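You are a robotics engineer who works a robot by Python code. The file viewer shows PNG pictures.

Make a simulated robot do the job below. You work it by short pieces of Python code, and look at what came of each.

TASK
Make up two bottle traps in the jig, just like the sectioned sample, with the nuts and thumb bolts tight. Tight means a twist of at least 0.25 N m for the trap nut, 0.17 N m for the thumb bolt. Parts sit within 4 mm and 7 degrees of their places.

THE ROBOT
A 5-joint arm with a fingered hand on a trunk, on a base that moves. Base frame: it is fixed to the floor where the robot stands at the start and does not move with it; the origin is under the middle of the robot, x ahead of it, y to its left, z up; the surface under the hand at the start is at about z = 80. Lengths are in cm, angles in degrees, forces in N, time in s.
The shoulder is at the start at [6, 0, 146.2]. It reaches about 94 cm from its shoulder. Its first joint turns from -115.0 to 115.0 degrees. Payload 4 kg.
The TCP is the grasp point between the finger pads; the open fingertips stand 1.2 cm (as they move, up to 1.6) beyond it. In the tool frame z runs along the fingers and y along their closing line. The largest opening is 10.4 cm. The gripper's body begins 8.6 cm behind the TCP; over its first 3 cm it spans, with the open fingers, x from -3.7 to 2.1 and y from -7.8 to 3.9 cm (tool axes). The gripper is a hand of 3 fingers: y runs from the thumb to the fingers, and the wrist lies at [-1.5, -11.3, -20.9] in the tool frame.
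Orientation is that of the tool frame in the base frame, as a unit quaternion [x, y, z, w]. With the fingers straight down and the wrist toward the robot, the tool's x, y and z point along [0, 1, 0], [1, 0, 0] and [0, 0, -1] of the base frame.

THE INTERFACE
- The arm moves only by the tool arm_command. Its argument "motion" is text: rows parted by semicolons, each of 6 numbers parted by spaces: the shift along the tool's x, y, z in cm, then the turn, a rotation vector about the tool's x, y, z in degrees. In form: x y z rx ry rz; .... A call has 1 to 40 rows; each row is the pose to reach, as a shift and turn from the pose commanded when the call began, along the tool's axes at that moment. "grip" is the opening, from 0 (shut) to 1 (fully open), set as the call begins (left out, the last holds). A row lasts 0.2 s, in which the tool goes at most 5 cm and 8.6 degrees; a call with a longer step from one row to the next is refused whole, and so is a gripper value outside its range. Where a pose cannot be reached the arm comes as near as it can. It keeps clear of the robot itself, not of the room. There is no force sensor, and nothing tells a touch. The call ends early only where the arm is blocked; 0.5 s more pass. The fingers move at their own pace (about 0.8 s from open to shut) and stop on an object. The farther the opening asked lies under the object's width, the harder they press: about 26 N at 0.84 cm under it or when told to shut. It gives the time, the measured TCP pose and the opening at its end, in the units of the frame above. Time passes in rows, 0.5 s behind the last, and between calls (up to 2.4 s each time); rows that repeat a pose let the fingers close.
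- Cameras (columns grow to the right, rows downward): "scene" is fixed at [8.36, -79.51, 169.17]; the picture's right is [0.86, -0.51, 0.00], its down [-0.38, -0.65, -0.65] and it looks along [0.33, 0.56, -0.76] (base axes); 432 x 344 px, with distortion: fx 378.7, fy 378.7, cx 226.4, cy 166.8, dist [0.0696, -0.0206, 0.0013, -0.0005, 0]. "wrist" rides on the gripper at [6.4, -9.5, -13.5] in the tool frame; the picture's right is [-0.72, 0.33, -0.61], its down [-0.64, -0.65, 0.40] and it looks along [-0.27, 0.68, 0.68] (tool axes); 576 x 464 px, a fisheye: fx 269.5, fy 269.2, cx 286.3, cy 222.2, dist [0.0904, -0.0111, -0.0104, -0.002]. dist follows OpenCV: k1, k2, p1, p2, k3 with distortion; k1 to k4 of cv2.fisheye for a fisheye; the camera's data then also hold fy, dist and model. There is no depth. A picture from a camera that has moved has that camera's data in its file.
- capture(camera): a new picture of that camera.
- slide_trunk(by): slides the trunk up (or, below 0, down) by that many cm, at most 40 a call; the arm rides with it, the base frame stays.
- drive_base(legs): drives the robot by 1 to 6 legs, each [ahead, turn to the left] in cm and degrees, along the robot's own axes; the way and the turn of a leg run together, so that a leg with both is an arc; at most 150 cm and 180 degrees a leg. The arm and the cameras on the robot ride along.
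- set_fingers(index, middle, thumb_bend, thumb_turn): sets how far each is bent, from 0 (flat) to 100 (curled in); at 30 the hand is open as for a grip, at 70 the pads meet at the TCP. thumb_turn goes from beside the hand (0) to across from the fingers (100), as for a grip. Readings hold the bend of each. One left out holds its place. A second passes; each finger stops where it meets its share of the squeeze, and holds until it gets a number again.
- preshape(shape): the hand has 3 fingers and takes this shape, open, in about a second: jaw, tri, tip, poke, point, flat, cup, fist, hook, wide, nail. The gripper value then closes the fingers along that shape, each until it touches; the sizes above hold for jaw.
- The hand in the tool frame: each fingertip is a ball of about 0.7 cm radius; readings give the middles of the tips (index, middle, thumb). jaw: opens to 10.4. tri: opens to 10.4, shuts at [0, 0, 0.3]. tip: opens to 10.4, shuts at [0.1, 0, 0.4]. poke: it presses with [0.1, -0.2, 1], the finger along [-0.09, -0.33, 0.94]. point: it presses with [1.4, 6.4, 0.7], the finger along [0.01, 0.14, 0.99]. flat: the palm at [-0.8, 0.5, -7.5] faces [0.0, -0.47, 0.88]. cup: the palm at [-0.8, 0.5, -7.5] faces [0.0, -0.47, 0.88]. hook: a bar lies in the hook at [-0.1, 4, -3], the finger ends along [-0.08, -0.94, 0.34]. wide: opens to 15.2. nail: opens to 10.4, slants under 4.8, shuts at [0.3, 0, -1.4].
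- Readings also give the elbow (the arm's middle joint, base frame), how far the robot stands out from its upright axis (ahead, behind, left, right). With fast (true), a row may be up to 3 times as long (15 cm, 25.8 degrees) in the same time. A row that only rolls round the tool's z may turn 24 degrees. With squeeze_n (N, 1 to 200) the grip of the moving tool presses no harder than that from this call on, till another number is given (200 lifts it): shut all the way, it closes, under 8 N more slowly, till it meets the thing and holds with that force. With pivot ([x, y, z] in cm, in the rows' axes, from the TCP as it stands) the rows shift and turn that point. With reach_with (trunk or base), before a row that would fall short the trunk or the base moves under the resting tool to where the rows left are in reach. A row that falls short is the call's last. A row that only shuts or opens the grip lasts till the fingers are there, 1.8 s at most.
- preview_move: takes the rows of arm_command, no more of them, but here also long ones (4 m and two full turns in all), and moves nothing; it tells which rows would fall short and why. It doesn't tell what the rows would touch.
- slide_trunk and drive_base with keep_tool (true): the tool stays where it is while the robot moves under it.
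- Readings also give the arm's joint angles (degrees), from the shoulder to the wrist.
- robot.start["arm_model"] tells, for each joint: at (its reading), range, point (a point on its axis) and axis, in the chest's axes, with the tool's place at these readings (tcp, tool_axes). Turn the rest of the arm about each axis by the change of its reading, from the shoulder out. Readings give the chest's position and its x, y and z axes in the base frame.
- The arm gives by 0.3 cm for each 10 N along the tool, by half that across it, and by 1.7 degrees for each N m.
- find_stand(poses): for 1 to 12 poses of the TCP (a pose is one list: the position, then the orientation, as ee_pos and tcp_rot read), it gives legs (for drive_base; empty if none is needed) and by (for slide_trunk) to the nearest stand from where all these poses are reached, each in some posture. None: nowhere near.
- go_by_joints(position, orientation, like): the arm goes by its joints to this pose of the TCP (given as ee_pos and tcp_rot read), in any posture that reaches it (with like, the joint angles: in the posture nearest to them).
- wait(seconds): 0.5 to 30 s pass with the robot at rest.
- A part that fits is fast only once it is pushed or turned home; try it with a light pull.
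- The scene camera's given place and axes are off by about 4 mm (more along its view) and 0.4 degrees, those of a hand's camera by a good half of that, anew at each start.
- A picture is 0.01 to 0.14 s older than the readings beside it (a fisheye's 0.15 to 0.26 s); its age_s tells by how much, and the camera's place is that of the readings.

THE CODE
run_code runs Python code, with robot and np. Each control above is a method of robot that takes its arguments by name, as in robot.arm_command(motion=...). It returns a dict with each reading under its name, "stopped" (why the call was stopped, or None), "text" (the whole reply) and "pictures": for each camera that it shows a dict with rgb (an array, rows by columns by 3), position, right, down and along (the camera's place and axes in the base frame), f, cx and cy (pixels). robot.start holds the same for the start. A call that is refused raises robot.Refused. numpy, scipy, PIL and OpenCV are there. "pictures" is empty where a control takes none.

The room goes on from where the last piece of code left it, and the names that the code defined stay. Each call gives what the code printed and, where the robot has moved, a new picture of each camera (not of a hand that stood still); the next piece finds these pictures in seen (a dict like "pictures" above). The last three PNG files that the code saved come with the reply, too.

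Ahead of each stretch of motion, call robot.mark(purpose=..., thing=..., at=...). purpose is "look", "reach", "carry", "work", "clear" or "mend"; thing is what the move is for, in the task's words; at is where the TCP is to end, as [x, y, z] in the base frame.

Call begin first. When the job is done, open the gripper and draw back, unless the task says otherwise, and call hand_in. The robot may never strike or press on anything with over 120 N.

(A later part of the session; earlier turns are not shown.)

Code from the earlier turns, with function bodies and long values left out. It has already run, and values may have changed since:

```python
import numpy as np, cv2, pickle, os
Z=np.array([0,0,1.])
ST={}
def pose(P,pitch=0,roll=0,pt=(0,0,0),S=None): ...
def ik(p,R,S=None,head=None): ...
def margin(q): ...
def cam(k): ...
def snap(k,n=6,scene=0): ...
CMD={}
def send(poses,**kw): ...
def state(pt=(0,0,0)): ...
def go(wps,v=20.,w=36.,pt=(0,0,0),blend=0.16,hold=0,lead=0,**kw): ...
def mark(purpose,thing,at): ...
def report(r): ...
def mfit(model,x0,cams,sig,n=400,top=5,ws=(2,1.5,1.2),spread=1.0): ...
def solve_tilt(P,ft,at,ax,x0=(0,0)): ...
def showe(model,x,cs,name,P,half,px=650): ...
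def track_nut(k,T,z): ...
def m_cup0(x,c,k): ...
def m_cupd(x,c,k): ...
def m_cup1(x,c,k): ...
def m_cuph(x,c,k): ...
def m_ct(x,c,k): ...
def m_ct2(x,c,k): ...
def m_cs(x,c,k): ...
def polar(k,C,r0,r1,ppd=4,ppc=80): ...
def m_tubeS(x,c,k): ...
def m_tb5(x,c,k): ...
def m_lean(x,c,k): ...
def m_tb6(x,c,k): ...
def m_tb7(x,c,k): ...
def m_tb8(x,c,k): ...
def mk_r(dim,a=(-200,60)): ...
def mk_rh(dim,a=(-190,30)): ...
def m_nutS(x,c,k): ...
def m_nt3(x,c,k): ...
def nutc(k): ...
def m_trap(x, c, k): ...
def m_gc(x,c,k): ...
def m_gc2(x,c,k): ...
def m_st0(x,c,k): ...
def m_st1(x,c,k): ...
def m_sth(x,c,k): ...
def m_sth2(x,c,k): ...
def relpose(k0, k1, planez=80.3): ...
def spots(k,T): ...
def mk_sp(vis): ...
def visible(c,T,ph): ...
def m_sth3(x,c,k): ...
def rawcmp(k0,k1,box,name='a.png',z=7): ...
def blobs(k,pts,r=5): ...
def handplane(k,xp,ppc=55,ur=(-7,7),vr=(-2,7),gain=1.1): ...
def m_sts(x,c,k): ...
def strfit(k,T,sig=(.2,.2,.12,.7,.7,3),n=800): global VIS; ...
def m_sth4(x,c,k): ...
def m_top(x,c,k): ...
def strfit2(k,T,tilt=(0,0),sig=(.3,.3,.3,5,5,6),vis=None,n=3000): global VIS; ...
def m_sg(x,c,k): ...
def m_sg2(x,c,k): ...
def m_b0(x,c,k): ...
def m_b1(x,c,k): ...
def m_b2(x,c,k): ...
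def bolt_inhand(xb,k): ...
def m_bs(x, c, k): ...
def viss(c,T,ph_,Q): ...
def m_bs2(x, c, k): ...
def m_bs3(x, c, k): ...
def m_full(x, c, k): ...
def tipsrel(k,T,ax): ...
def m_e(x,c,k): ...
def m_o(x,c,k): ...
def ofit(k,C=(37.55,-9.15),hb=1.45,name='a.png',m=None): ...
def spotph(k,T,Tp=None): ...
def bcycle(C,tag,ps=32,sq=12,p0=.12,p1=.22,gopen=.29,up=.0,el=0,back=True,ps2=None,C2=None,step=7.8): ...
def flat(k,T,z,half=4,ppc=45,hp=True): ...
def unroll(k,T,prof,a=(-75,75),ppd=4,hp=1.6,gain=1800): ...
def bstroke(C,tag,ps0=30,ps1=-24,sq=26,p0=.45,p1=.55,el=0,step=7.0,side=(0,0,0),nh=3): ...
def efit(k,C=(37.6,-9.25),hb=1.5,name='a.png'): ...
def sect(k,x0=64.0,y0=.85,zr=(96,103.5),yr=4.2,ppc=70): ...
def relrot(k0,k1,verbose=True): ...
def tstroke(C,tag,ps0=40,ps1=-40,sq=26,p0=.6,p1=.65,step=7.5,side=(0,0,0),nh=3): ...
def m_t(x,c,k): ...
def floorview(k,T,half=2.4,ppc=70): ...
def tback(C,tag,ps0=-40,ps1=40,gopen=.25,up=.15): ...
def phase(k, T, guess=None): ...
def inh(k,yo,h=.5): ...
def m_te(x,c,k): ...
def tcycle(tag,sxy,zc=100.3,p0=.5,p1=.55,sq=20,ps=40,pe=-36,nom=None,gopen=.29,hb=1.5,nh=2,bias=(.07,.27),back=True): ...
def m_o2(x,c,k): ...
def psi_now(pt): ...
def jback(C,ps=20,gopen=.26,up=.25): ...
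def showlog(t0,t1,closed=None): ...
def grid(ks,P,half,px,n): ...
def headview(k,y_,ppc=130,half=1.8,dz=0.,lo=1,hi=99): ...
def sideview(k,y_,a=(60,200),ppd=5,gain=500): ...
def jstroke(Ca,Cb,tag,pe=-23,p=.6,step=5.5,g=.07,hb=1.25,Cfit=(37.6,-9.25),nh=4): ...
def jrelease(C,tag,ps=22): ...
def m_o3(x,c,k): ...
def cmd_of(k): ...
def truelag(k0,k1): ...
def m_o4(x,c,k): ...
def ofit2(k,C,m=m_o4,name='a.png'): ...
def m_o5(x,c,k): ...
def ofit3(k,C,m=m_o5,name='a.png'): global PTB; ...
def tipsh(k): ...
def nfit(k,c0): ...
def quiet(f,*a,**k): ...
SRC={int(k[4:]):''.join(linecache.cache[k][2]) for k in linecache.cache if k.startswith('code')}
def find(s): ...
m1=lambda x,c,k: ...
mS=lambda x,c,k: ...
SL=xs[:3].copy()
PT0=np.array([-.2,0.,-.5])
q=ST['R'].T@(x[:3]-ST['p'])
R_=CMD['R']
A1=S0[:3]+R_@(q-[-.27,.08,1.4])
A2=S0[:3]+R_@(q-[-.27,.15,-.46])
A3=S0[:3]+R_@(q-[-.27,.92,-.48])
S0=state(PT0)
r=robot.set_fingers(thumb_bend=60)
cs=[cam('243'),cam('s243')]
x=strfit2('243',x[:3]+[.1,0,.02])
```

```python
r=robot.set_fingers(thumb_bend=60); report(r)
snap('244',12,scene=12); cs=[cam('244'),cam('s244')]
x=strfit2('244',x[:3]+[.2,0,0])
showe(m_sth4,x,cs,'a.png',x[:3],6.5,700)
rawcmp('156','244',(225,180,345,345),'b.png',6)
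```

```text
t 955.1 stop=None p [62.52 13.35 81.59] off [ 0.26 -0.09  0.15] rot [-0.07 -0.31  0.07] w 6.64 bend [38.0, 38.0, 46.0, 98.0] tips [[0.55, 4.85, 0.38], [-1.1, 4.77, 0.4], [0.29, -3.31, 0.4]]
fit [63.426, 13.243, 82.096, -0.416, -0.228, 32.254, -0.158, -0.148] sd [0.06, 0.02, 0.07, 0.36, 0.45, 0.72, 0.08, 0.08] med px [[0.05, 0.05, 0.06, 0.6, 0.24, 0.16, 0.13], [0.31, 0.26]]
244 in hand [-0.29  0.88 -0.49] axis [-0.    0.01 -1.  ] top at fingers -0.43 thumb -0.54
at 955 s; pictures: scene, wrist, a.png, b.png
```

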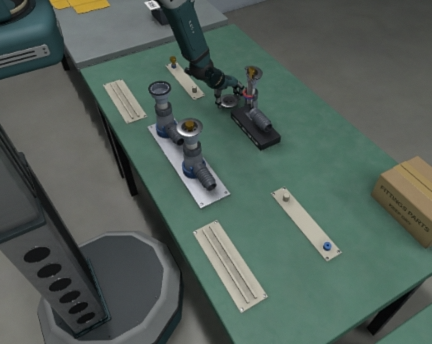

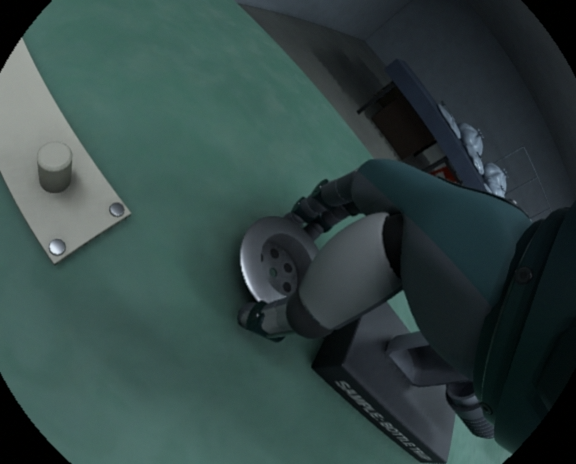

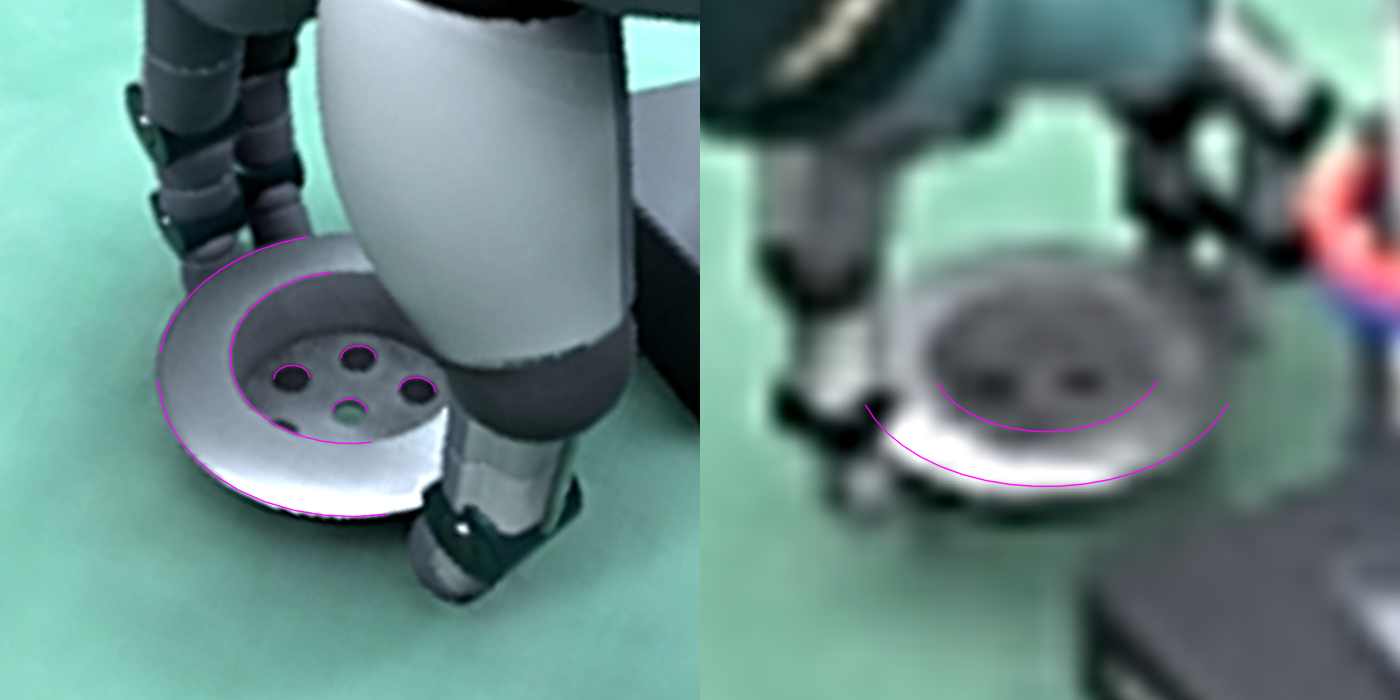

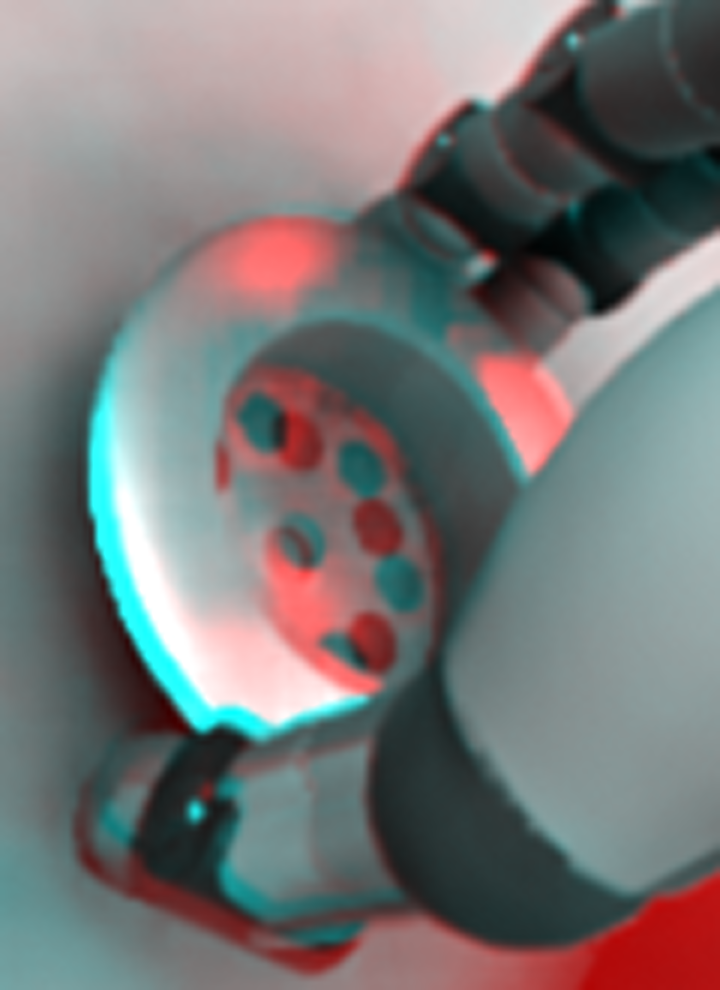

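```python
S0=state(PT0)
r=send([pose(S0[:3]+.16*Z,-1,0,PT0)]*2)
r=robot.set_fingers(thumb_bend=60); report(r)
snap('245',12,scene=12); cs=[cam('245'),cam('s245')]
x=strfit2('245',x[:3]+[.15,0,.05])
showe(m_sth4,x,cs,'a.png',x[:3],6.5,700)
rawcmp('156','245',(225,180,345,345),'b.png',6)
```

```text
t 955.6 stop=None p [62.53 13.47 81.77] off [0.27 0.03 0.17] rot [-0.07 -0.31  0.07] w 6.65 bend [38.0, 38.0, 46.0, 98.0] tips [[0.59, 4.8, 0.37], [-1.1, 4.77, 0.4], [0.29, -3.31, 0.4]]
t 956.5 stop=None p [62.51 13.46 81.73] off [0.25 0.02 0.13] rot [-0.07 -0.31  0.07] w 6.34 bend [37.0, 38.0, 45.0, 99.0] tips [[0.68, 4.98, 0.43], [-1.08, 4.82, 0.4], [0.17, -2.91, 0.43]]
fit [63.457, 13.187, 82.113, 0.278, 0.394, 32.495, -0.096, -0.164] sd [0.06, 0.02, 0.06, 0.33, 0.41, 0.73, 0.07, 0.08] med px [[0.06, 0.08, 0.03, 0.66, 0.19, 0.09, 0.17], [0.11, 0.83]]
245 in hand [-0.46  0.88 -0.36] axis [ 0.    0.03 -1.  ] top at fingers -0.26 thumb -0.46
at 957 s; pictures: scene, wrist, a.png, b.png
```

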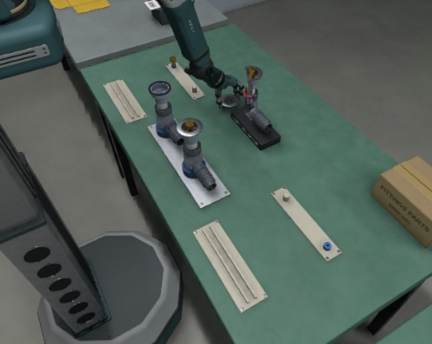

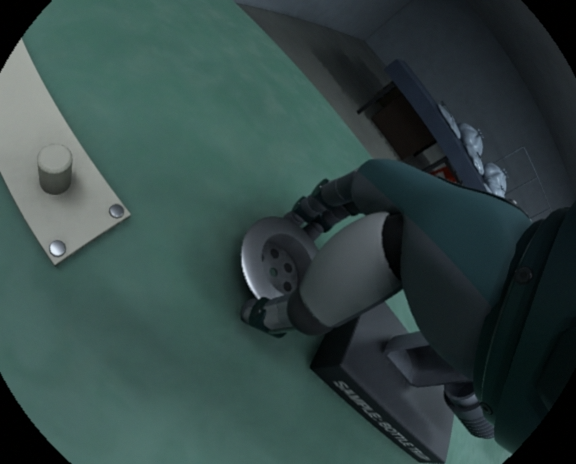

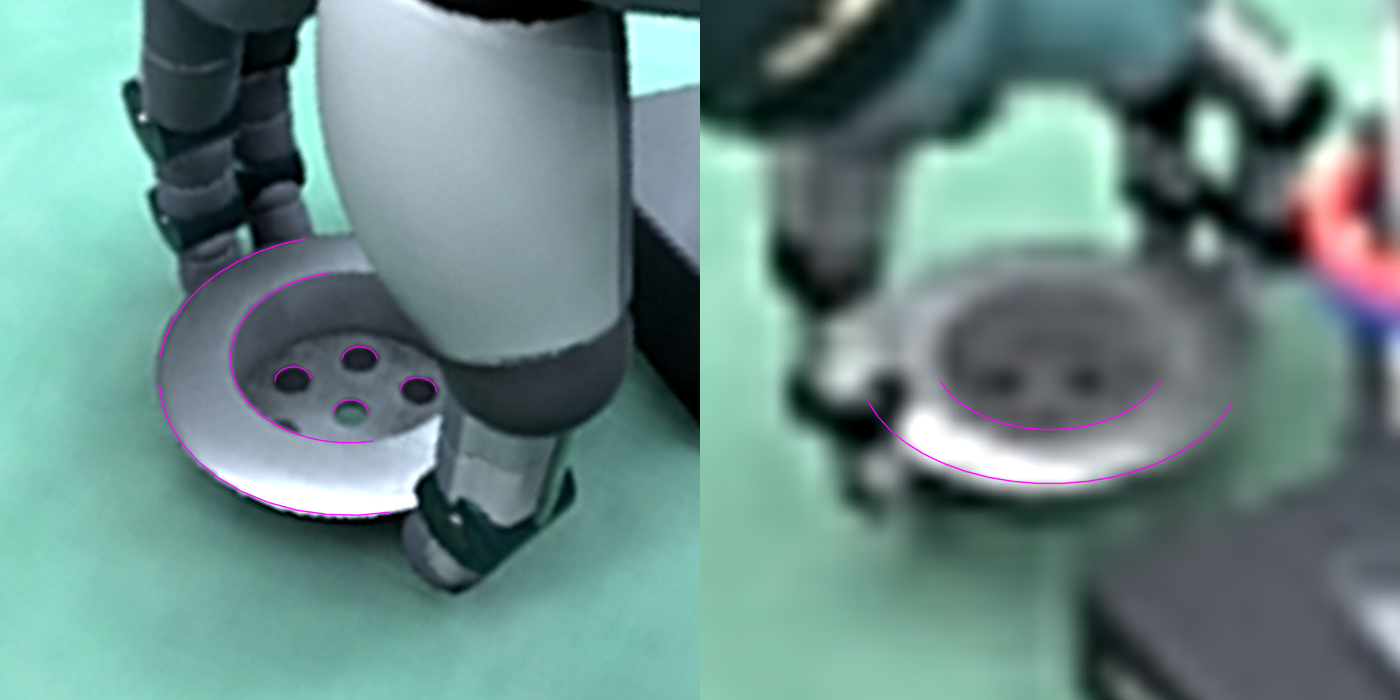

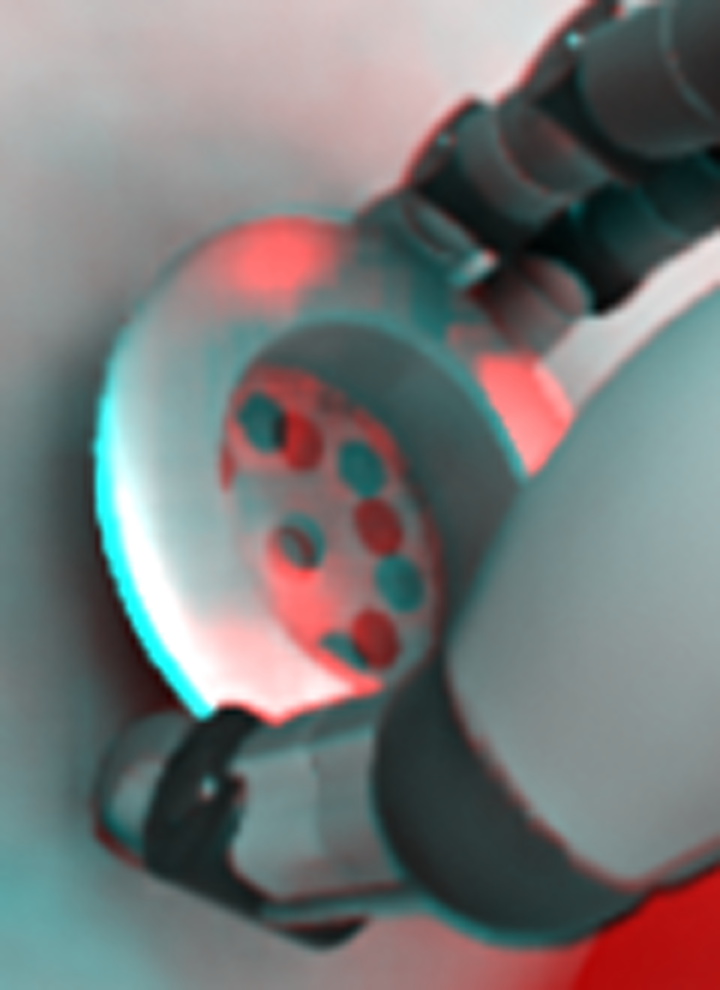

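```python
FT=ST['R'].T@(x[:3]-ST['p']); S0=state(FT)
mark('carry','strainer',[37.7,10.9,100])
r=go([(S0[:3]+1.0*Z,-1,0,3),(S0[:3]+3.5*Z,-1,0,5)],pt=FT,hold=1)
snap('246',12,scene=12)
x=strfit2('246',x[:3]+3.4*Z,sig=(.3,.3,.4,4,4,4))
showe(m_sth4,x,[cam('246'),cam('s246')],'a.png',x[:3],6.5,700)
rawcmp('245','246',(225,180,345,345),'b.png',6)
```

```text
t 958.4 stop=None p [62.41 13.39 85.15] off [ 0.15 -0.05  0.05] rot [-0.07 -0.31  0.07] w 6.34 bend [37.0, 38.0, 44.0, 99.0] tips [[0.61, 5.05, 0.35], [-1.08, 4.82, 0.4], [0.17, -2.91, 0.43]]
fit [63.443, 13.149, 85.571, 0.078, 0.872, 32.675, -0.093, -0.132] sd [0.06, 0.02, 0.07, 0.36, 0.45, 0.75, 0.07, 0.08] med px [[0.09, 0.08, 0.05, 0.72, 0.39, 0.11, 0.09], [0.14, 0.27]]
246 in hand [-0.45  0.97 -0.4 ] axis [ 0.01  0.03 -1.  ] top at fingers -0.30 thumb -0.49
at 958 s; pictures: scene, wrist, a.png, b.png
```

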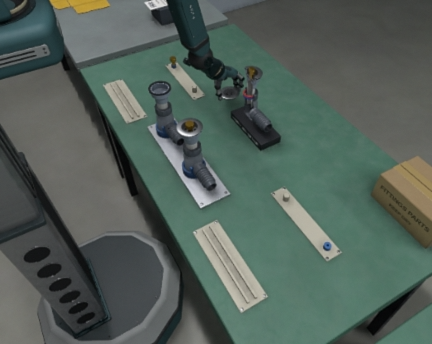

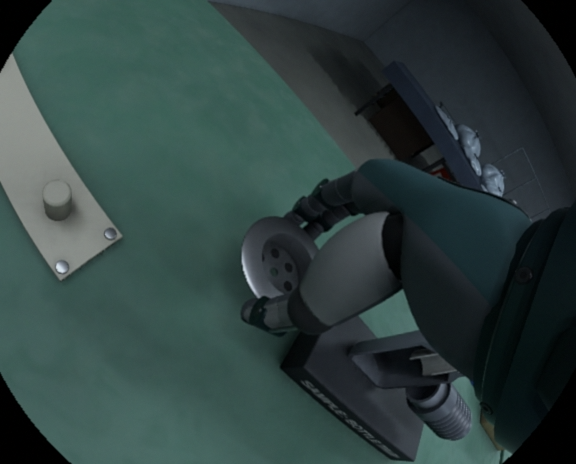

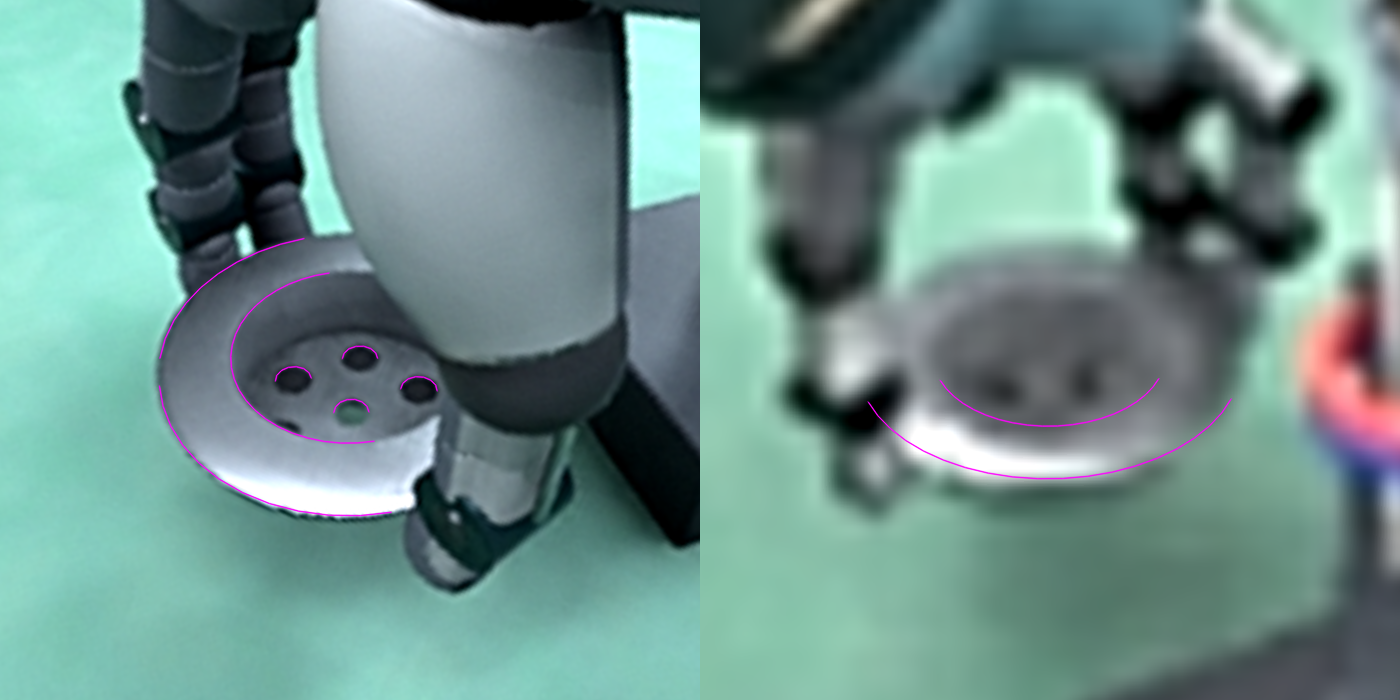

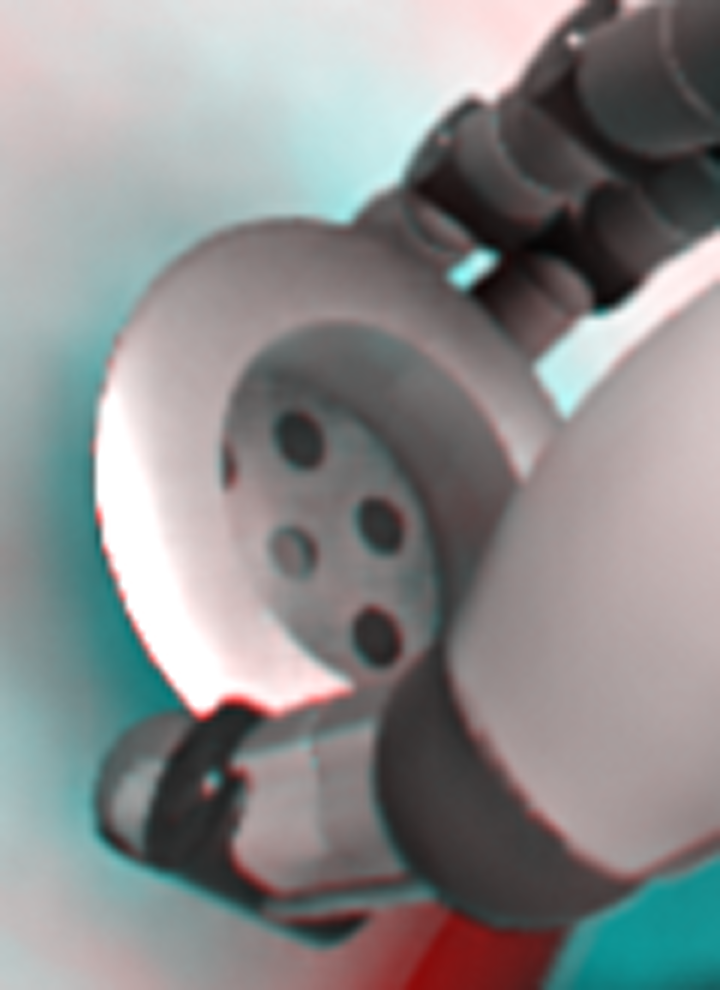

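```python
FT=np.array([-.45,.97,-.40]); AT=np.array([.01,.03,-1.]); AT/=np.linalg.norm(AT)
H=np.array([37.62,10.93,101.3]); v=solve_tilt(H,FT,AT,Z); print(v)
mark('carry','strainer',pose(H,*v,FT)[0])
W=[([62,13.6,97],-1,0,11),([55,13,102.6],v[0],v[1],11),([39.8,11.2,102.5],v[0],v[1],11),(H,v[0],v[1],5)]
r=go(W,pt=FT,blend=.3,hold=1)
snap('247',12,scene=12); ph=32.6+5.5
x=strfit2('247',H,sig=(.3,.3,.3,3,3,5)); ph=x[5]
cs=[cam('247'),cam('s247')]; HOLE=False
y=mfit(m_sg,np.r_[x,37.75,10.88,98.56],cs,sig=[.05,.05,.05,.5,.5,1,.1,.1,.2,.2,.08],n=1500)
print('strainer - cup',y[:3]-y[8:11])
showe(m_sg,y,cs,'a.png',y[:3]-2*Z,5.5,px=750)
rawcmp('246','247',(225,180,345,345),'b.png',4)
```

```text
[-1.72  0.92]
t 963.9 stop=None p [ 36.62  11.13 100.97] off [0.05 0.04 0.09] rot [ 0.05 -0.32 -0.12] w 6.32 bend [37.0, 38.0, 44.0, 99.0] tips [[0.61, 5.05, 0.35], [-1.08, 4.82, 0.4], [0.17, -2.91, 0.43]]
fit [37.814, 10.975, 101.206, -1.368, 1.149, 36.243, -0.039, -0.205] sd [0.06, 0.01, 0.06, 0.37, 0.47, 0.82, 0.07, 0.08] med px [[0.12, 0.3, 0.09, 0.51, 0.35, 0.11, 0.36], [0.27, 0.09]]
247 in hand [-0.48  1.11 -0.2 ] axis [ 0.04  0.02 -1.  ] top at fingers -0.14 thumb -0.27
fit [37.81, 10.977, 101.211, -1.373, 1.182, 36.221, -0.016, -0.236, 37.512, 11.056, 98.568] sd [0.03, 0.01, 0.03, 0.28, 0.32, 0.61, 0.05, 0.06, 0.04, 0.03, 0.05] med px [[0.13, 0.28, 0.09, 0.5, 0.37, 0.1, 0.38, 0.19, 0.2], [0.25, 0.13, 0.13, 0.36, 0.4]]
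strainer - cup [ 0.3  -0.08  2.64]
at 964 s; pictures: scene, wrist, a.png, b.png
```

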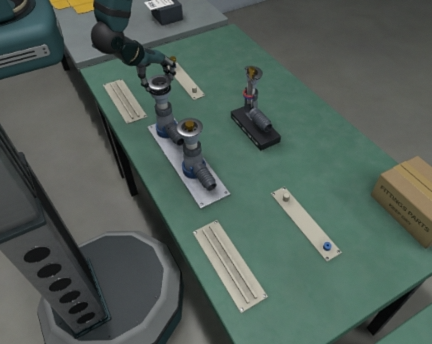

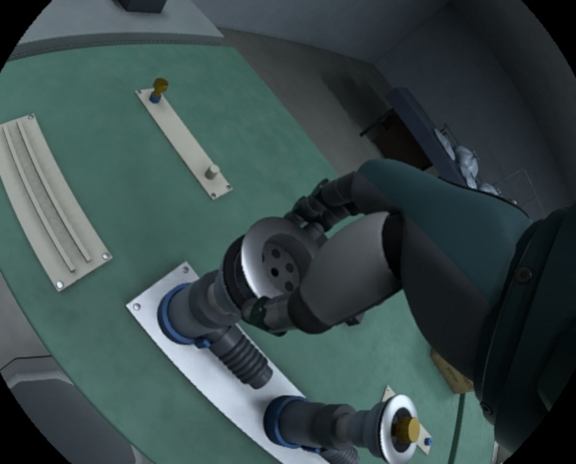

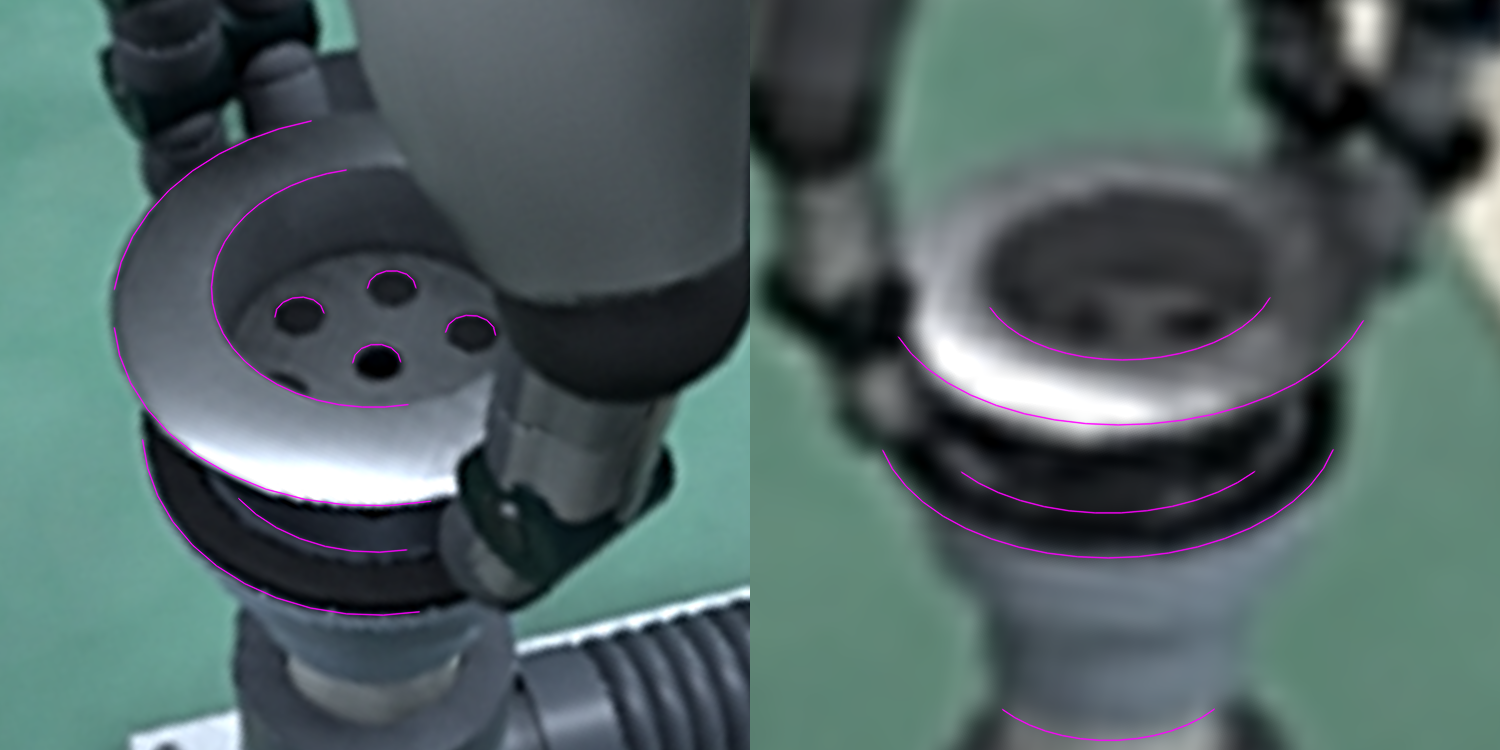

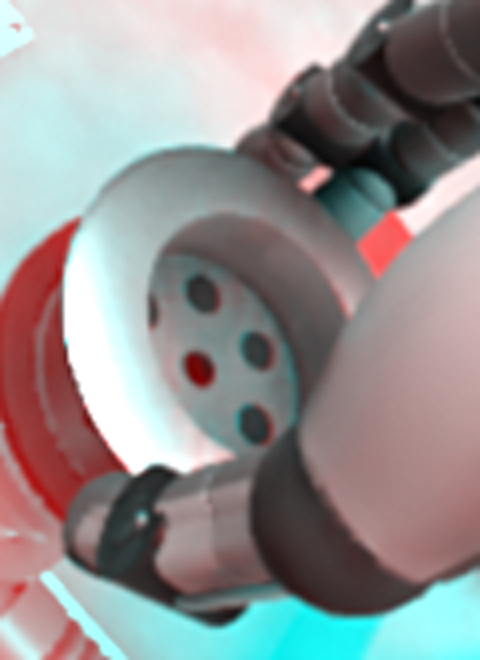

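```python
S0=state(FT); H=S0[:3]+[-.2,.06,-.8]
r=go([(S0[:3]+[-.2,.06,-.25],*S0[3:]),(H,*S0[3:])],v=2.0,pt=FT,hold=1)
snap('248',12,scene=14)
cs=[cam('248'),cam('s248')]
y0=y.copy(); y0[:3]+=[-.2,.06,-.8]; y0[8]+=.1
y=mfit(m_sg2,y0,cs,sig=[.15,.15,.15,2,2,1,.1,.1,.2,.2,.06],n=2000)
print('strainer - cup',y[:3]-y[8:11])
showe(m_sg2,y,cs,'a.png',y[:3]-2*Z,5.5,px=750)
rawcmp('247','248',(225,180,345,345),'b.png',4)
```

```text
t 965.4 stop=None p [ 36.39  11.03 100.02] off [ 0.02 -0.12 -0.06] rot [ 0.14 -0.39 -0.16] w 6.32 bend [37.0, 38.0, 44.0, 99.0] tips [[0.61, 5.05, 0.35], [-1.08, 4.82, 0.4], [0.17, -2.91, 0.43]]
fit [37.663, 11.018, 100.445, -1.082, 0.915, 36.476, -0.018, -0.218, 37.603, 11.037, 98.601] sd [0.05, 0.01, 0.05, 0.34, 0.44, 0.62, 0.06, 0.06, 0.04, 0.03, 0.05] med px [[0.1, 0.2, 0.05, 0.42, 0.4, 0.08, 0.4, 0.08], [0.27, 0.2, 0.07, 0.19]]
strainer - cup [ 0.06 -0.02  1.84]
at 965 s; pictures: scene, wrist, a.png, b.png
```

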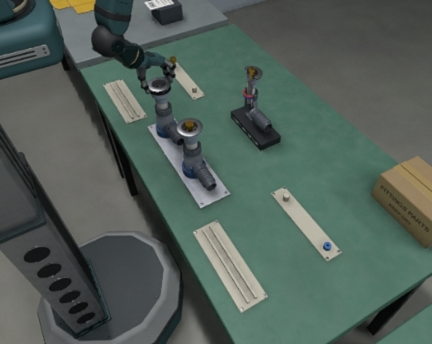

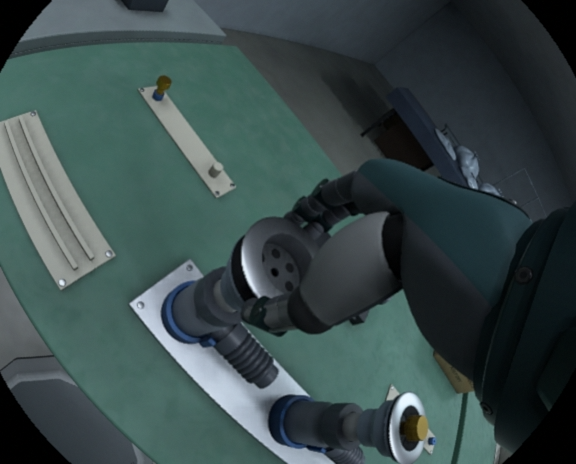

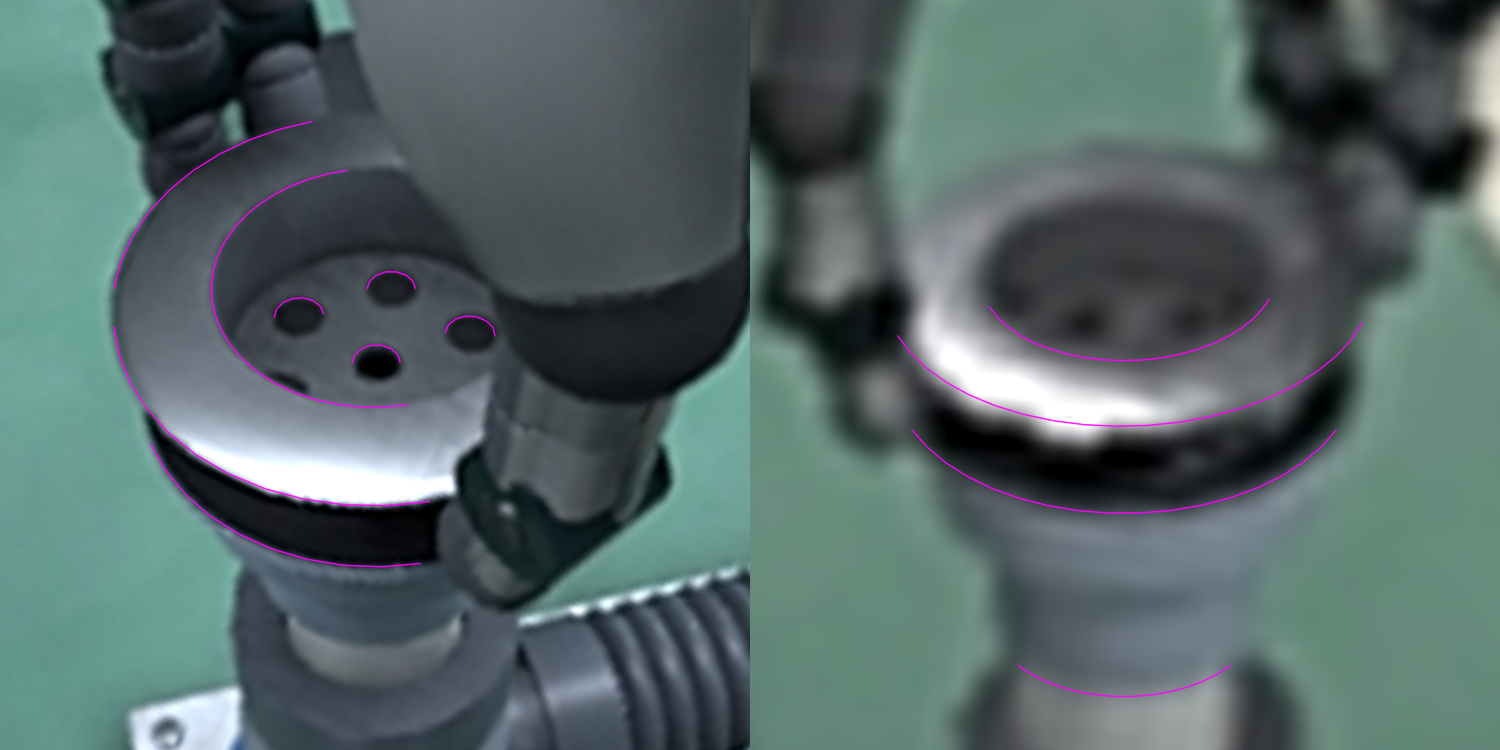

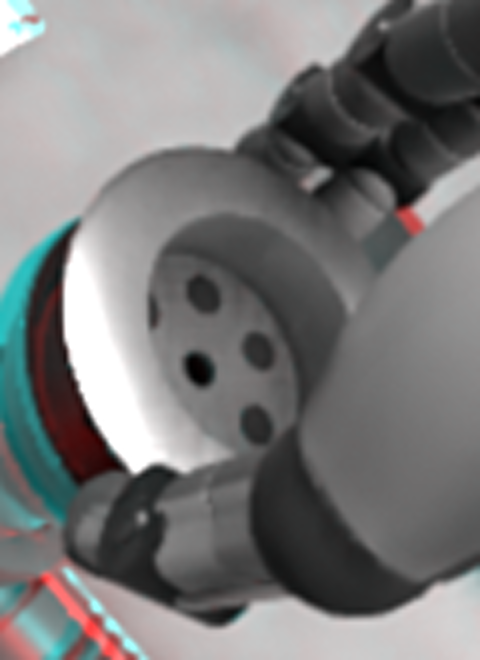

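```python
S0=state(FT); H=S0[:3]+[-0.03,0.01,-.3]
r=go([(H,*S0[3:])],v=2.0,pt=FT)
mark('clear','strainer',CMD['p']+2.8*Z)
r=robot.set_fingers(index=29,middle=29,thumb_bend=38); report(r)
snap('249',10,scene=12)
cs=[cam('249'),cam('s249')]
y0=y[:8].copy(); y0[2]=99.25
VIS=visible(cs[0],y0[:3],ph)
x=mfit(m_sth4,y0,cs,sig=[.2,.2,.4,5,5,6,.1,.1],n=3000,top=10)
showe(m_sth4,x,cs,'a.png',x[:3]-1*Z,5.5,px=750)
BLp=np.array([55.83,44.07,84.47]); PTB=np.array([-.25,-.08,.35])
for h in (146.3,144,142):
    S=np.array([6.05,-.07,h]); q=ik(*pose(BLp-.55*Z,0,0,PTB,S=S),S=S); print(h,q,margin(q))
```

```text
t 966.3 stop=None p [ 36.53  11.1  100.  ] off [ 0.19 -0.06  0.22] rot [ 0.14 -0.39 -0.19] w 6.32 bend [37.0, 38.0, 44.0, 99.0] tips [[0.61, 5.05, 0.35], [-1.08, 4.82, 0.4], [0.17, -2.91, 0.43]]
t 967.6 stop=None p [ 36.55  11.1  100.  ] off [ 0.21 -0.06  0.22] rot [ 0.14 -0.39 -0.19] w 8.36 bend [33.0, 30.0, 36.0, 99.0] tips [[0.59, 5.49, 0.39], [-1.14, 6.0, 0.32], [-0.12, -4.27, 0.5]]
fit [37.694, 10.851, 99.341, -0.054, -0.356, 33.134, -0.022, -0.27] sd [0.06, 0.01, 0.06, 0.35, 0.48, 0.81, 0.07, 0.08] med px [[0.09, 0.17, 0.07, 0.17, 0.33, 0.12, 0.61], [0.19, 0.29]]
146.3 [-40.58 110.72  31.16   1.12  -0.  ] 29.16375371358603
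144 [-40.58 103.74  41.75  -2.49  -0.  ] 39.749123796954926
142 [-40.58  98.96  48.33  -4.29  -0.  ] 46.33259466964323
at 968 s; pictures: scene, wrist, a.png
```

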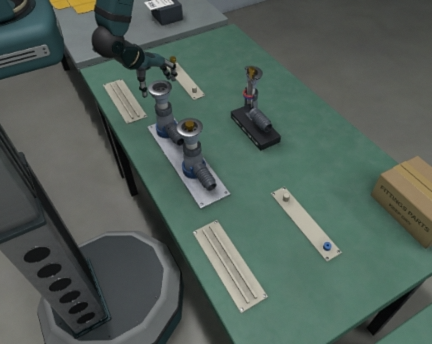

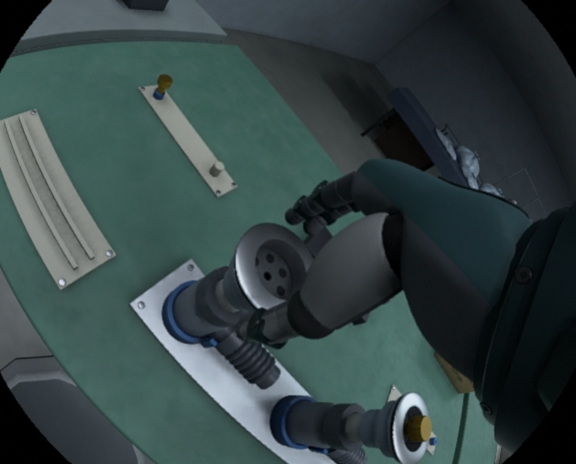

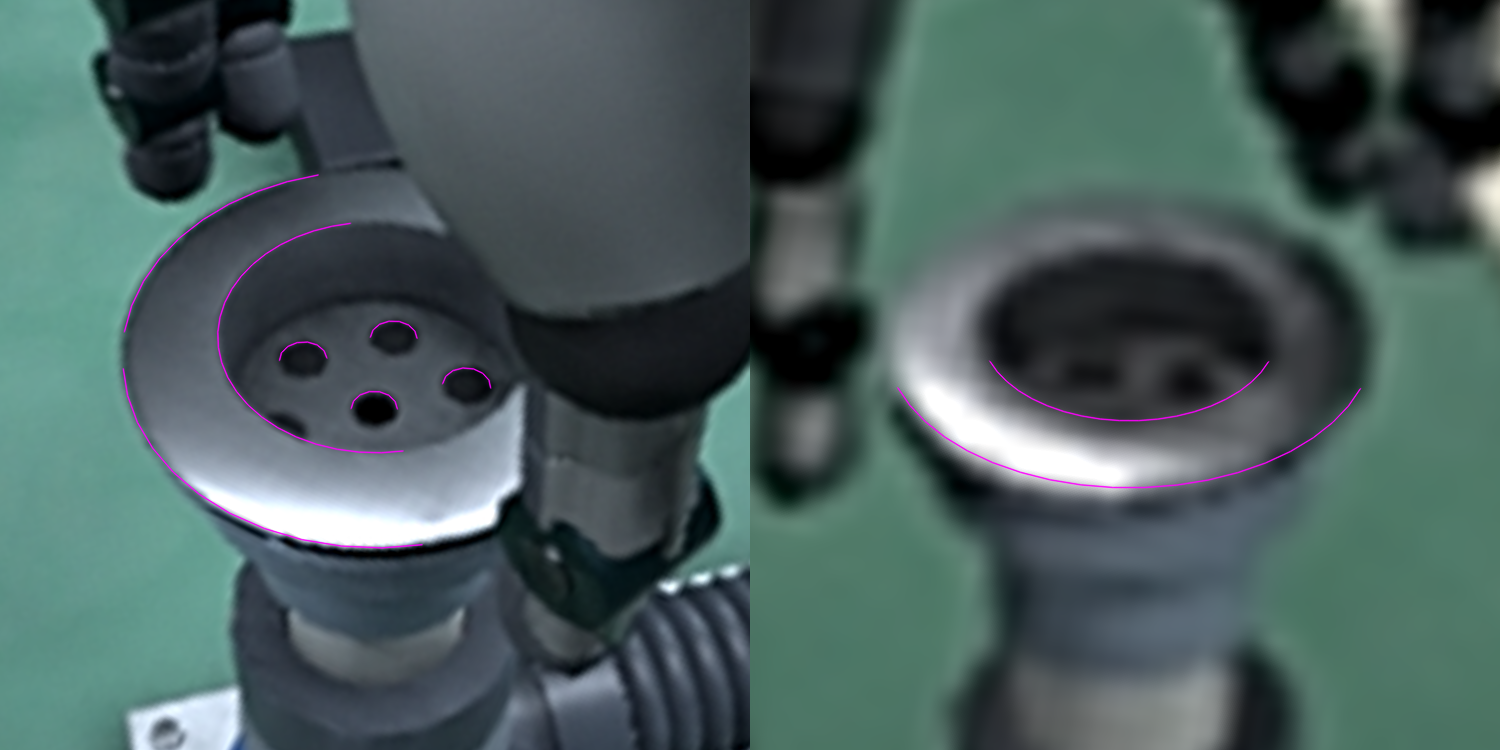

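```python
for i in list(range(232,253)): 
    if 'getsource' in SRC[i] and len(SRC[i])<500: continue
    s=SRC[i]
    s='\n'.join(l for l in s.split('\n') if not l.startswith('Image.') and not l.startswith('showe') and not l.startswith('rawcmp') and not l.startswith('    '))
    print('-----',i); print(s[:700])
showlog(644,700)
```

```text
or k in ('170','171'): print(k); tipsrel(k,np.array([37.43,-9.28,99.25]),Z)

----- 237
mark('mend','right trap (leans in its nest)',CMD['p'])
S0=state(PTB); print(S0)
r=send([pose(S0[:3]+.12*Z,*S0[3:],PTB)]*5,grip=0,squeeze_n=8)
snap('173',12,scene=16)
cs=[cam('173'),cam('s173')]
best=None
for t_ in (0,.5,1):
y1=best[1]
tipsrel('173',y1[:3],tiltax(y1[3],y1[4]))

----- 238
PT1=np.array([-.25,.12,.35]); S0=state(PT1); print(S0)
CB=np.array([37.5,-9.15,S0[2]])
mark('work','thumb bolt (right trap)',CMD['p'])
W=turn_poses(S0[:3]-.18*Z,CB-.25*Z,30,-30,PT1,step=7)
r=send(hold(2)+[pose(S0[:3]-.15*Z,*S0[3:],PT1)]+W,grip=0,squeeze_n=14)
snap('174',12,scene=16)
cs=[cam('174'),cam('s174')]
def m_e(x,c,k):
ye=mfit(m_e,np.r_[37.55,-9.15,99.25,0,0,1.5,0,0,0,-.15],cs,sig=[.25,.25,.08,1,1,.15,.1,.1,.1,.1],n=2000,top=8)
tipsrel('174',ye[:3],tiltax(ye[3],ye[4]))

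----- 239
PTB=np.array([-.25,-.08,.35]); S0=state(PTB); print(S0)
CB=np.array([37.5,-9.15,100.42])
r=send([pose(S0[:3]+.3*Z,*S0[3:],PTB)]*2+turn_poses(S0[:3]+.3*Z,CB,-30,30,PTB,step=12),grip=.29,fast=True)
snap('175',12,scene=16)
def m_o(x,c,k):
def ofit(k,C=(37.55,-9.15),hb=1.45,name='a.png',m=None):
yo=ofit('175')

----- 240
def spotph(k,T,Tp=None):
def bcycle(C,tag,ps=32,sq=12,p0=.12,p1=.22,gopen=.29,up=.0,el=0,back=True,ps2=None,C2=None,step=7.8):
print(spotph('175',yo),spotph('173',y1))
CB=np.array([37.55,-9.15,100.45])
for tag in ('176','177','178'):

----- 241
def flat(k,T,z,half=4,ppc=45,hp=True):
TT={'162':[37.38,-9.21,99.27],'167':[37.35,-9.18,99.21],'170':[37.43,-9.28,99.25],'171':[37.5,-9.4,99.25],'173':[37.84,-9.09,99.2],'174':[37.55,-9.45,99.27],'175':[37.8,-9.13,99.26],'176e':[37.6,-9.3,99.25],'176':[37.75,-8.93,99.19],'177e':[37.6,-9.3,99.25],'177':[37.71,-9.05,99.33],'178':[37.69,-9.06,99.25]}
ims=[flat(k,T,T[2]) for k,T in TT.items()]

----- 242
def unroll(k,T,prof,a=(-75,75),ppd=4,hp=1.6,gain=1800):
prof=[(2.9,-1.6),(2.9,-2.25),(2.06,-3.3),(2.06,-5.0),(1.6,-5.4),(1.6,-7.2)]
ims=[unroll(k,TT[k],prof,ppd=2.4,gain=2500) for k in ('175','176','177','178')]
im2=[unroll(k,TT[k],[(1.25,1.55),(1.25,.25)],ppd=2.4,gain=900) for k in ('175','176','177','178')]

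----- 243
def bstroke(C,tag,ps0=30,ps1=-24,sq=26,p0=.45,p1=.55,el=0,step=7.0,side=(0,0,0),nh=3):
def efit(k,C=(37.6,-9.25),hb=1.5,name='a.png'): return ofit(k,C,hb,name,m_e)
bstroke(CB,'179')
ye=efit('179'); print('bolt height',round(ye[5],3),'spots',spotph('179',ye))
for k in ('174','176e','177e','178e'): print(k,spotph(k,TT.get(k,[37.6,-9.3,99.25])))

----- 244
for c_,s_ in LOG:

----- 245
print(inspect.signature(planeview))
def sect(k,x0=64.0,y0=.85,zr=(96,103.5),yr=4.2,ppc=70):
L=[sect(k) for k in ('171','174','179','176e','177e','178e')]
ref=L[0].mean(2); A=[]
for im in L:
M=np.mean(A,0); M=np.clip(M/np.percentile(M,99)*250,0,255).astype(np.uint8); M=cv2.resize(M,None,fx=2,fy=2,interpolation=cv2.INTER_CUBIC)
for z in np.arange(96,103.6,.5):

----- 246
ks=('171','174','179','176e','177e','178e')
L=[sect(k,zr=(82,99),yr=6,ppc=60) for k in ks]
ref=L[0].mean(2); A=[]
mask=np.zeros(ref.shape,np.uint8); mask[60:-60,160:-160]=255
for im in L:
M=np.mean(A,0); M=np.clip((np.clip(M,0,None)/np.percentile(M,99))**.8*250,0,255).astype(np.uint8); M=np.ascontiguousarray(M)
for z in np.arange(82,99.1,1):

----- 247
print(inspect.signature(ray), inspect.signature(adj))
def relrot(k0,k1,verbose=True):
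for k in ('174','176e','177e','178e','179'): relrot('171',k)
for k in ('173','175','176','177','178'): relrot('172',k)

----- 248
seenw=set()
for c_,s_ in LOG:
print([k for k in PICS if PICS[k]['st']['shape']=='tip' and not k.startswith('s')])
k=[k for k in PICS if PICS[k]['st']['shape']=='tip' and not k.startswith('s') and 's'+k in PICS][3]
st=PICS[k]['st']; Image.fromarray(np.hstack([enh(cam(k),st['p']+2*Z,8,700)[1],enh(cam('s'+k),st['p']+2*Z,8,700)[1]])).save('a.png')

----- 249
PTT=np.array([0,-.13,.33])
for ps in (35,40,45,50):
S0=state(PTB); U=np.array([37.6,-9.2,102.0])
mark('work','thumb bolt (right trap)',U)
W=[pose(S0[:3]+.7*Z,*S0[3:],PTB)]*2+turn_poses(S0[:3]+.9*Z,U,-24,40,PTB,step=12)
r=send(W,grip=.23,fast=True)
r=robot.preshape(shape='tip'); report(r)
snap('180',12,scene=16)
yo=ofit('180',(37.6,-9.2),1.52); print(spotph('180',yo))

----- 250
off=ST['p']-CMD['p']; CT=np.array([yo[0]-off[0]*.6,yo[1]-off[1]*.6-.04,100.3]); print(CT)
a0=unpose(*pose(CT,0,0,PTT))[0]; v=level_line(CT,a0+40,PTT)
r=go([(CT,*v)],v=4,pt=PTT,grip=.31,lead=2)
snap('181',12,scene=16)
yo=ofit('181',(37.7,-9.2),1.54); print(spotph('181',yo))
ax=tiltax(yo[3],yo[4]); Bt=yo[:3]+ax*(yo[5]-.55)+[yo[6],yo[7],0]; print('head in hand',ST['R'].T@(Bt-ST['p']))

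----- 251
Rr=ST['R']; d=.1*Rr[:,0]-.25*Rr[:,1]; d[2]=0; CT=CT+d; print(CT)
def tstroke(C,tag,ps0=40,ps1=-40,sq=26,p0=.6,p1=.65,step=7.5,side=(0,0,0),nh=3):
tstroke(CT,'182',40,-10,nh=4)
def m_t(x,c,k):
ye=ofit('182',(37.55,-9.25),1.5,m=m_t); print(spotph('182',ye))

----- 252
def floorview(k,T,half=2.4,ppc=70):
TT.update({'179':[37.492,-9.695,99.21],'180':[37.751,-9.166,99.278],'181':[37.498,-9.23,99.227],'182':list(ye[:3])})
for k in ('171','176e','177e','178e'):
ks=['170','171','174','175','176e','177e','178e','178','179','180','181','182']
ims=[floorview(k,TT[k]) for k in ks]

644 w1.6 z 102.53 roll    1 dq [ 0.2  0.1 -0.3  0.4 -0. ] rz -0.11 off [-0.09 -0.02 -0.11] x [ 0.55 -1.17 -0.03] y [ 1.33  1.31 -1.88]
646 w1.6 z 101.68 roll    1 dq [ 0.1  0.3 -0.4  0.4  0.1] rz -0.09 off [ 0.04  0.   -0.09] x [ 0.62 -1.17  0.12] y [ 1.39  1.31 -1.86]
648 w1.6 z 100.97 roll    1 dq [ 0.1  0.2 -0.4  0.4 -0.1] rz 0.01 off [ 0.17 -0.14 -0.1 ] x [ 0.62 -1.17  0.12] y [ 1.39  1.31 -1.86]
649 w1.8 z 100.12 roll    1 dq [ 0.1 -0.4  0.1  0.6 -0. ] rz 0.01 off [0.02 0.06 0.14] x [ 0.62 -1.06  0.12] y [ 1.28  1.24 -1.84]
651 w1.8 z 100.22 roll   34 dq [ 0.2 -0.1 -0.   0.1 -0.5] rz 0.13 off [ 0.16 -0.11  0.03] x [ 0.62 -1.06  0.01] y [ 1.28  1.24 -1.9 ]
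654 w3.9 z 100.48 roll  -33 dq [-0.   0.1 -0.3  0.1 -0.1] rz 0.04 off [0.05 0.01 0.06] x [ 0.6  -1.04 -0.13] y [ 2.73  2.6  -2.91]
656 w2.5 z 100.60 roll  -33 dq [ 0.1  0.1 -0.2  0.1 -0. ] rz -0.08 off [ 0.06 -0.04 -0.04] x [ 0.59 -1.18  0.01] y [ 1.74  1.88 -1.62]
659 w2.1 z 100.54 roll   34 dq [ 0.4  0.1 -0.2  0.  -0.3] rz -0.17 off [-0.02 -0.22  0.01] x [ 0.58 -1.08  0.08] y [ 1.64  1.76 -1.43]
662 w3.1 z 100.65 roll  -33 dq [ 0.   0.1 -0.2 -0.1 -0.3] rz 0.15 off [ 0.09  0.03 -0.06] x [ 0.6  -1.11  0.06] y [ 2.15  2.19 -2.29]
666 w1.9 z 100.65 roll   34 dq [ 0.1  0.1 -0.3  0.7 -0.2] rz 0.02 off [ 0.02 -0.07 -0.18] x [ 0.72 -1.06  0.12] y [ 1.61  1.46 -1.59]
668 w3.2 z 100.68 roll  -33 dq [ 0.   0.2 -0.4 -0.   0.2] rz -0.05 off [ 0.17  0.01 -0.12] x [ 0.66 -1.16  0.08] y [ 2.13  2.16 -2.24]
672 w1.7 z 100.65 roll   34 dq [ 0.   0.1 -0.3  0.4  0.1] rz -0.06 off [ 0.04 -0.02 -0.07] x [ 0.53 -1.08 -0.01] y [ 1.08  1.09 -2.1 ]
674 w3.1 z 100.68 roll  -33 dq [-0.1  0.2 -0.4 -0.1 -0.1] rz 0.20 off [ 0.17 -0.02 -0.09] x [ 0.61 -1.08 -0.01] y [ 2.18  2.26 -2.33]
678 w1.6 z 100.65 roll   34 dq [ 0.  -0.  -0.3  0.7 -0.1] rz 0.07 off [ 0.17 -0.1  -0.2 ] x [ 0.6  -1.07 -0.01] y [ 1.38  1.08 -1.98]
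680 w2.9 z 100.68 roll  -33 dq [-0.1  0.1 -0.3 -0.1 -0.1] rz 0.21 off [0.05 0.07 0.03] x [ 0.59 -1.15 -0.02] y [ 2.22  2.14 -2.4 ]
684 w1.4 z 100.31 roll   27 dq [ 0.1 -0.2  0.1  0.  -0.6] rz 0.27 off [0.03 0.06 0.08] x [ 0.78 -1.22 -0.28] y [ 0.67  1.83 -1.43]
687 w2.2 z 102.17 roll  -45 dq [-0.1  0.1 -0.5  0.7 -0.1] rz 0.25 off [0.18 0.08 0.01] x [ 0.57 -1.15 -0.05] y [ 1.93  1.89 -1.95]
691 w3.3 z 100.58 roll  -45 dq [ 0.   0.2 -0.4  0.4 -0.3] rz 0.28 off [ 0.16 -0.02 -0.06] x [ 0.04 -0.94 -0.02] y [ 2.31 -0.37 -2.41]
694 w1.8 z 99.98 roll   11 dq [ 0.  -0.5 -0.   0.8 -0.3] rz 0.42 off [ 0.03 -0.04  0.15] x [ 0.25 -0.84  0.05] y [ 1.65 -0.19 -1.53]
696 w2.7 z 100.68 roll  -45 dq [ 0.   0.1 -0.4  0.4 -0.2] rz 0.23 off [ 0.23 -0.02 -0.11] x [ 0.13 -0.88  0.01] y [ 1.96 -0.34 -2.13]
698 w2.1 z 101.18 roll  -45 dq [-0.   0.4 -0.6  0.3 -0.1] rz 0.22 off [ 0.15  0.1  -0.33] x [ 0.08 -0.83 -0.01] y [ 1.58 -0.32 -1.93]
at 968 s; pictures: none, as the robot has not moved
```

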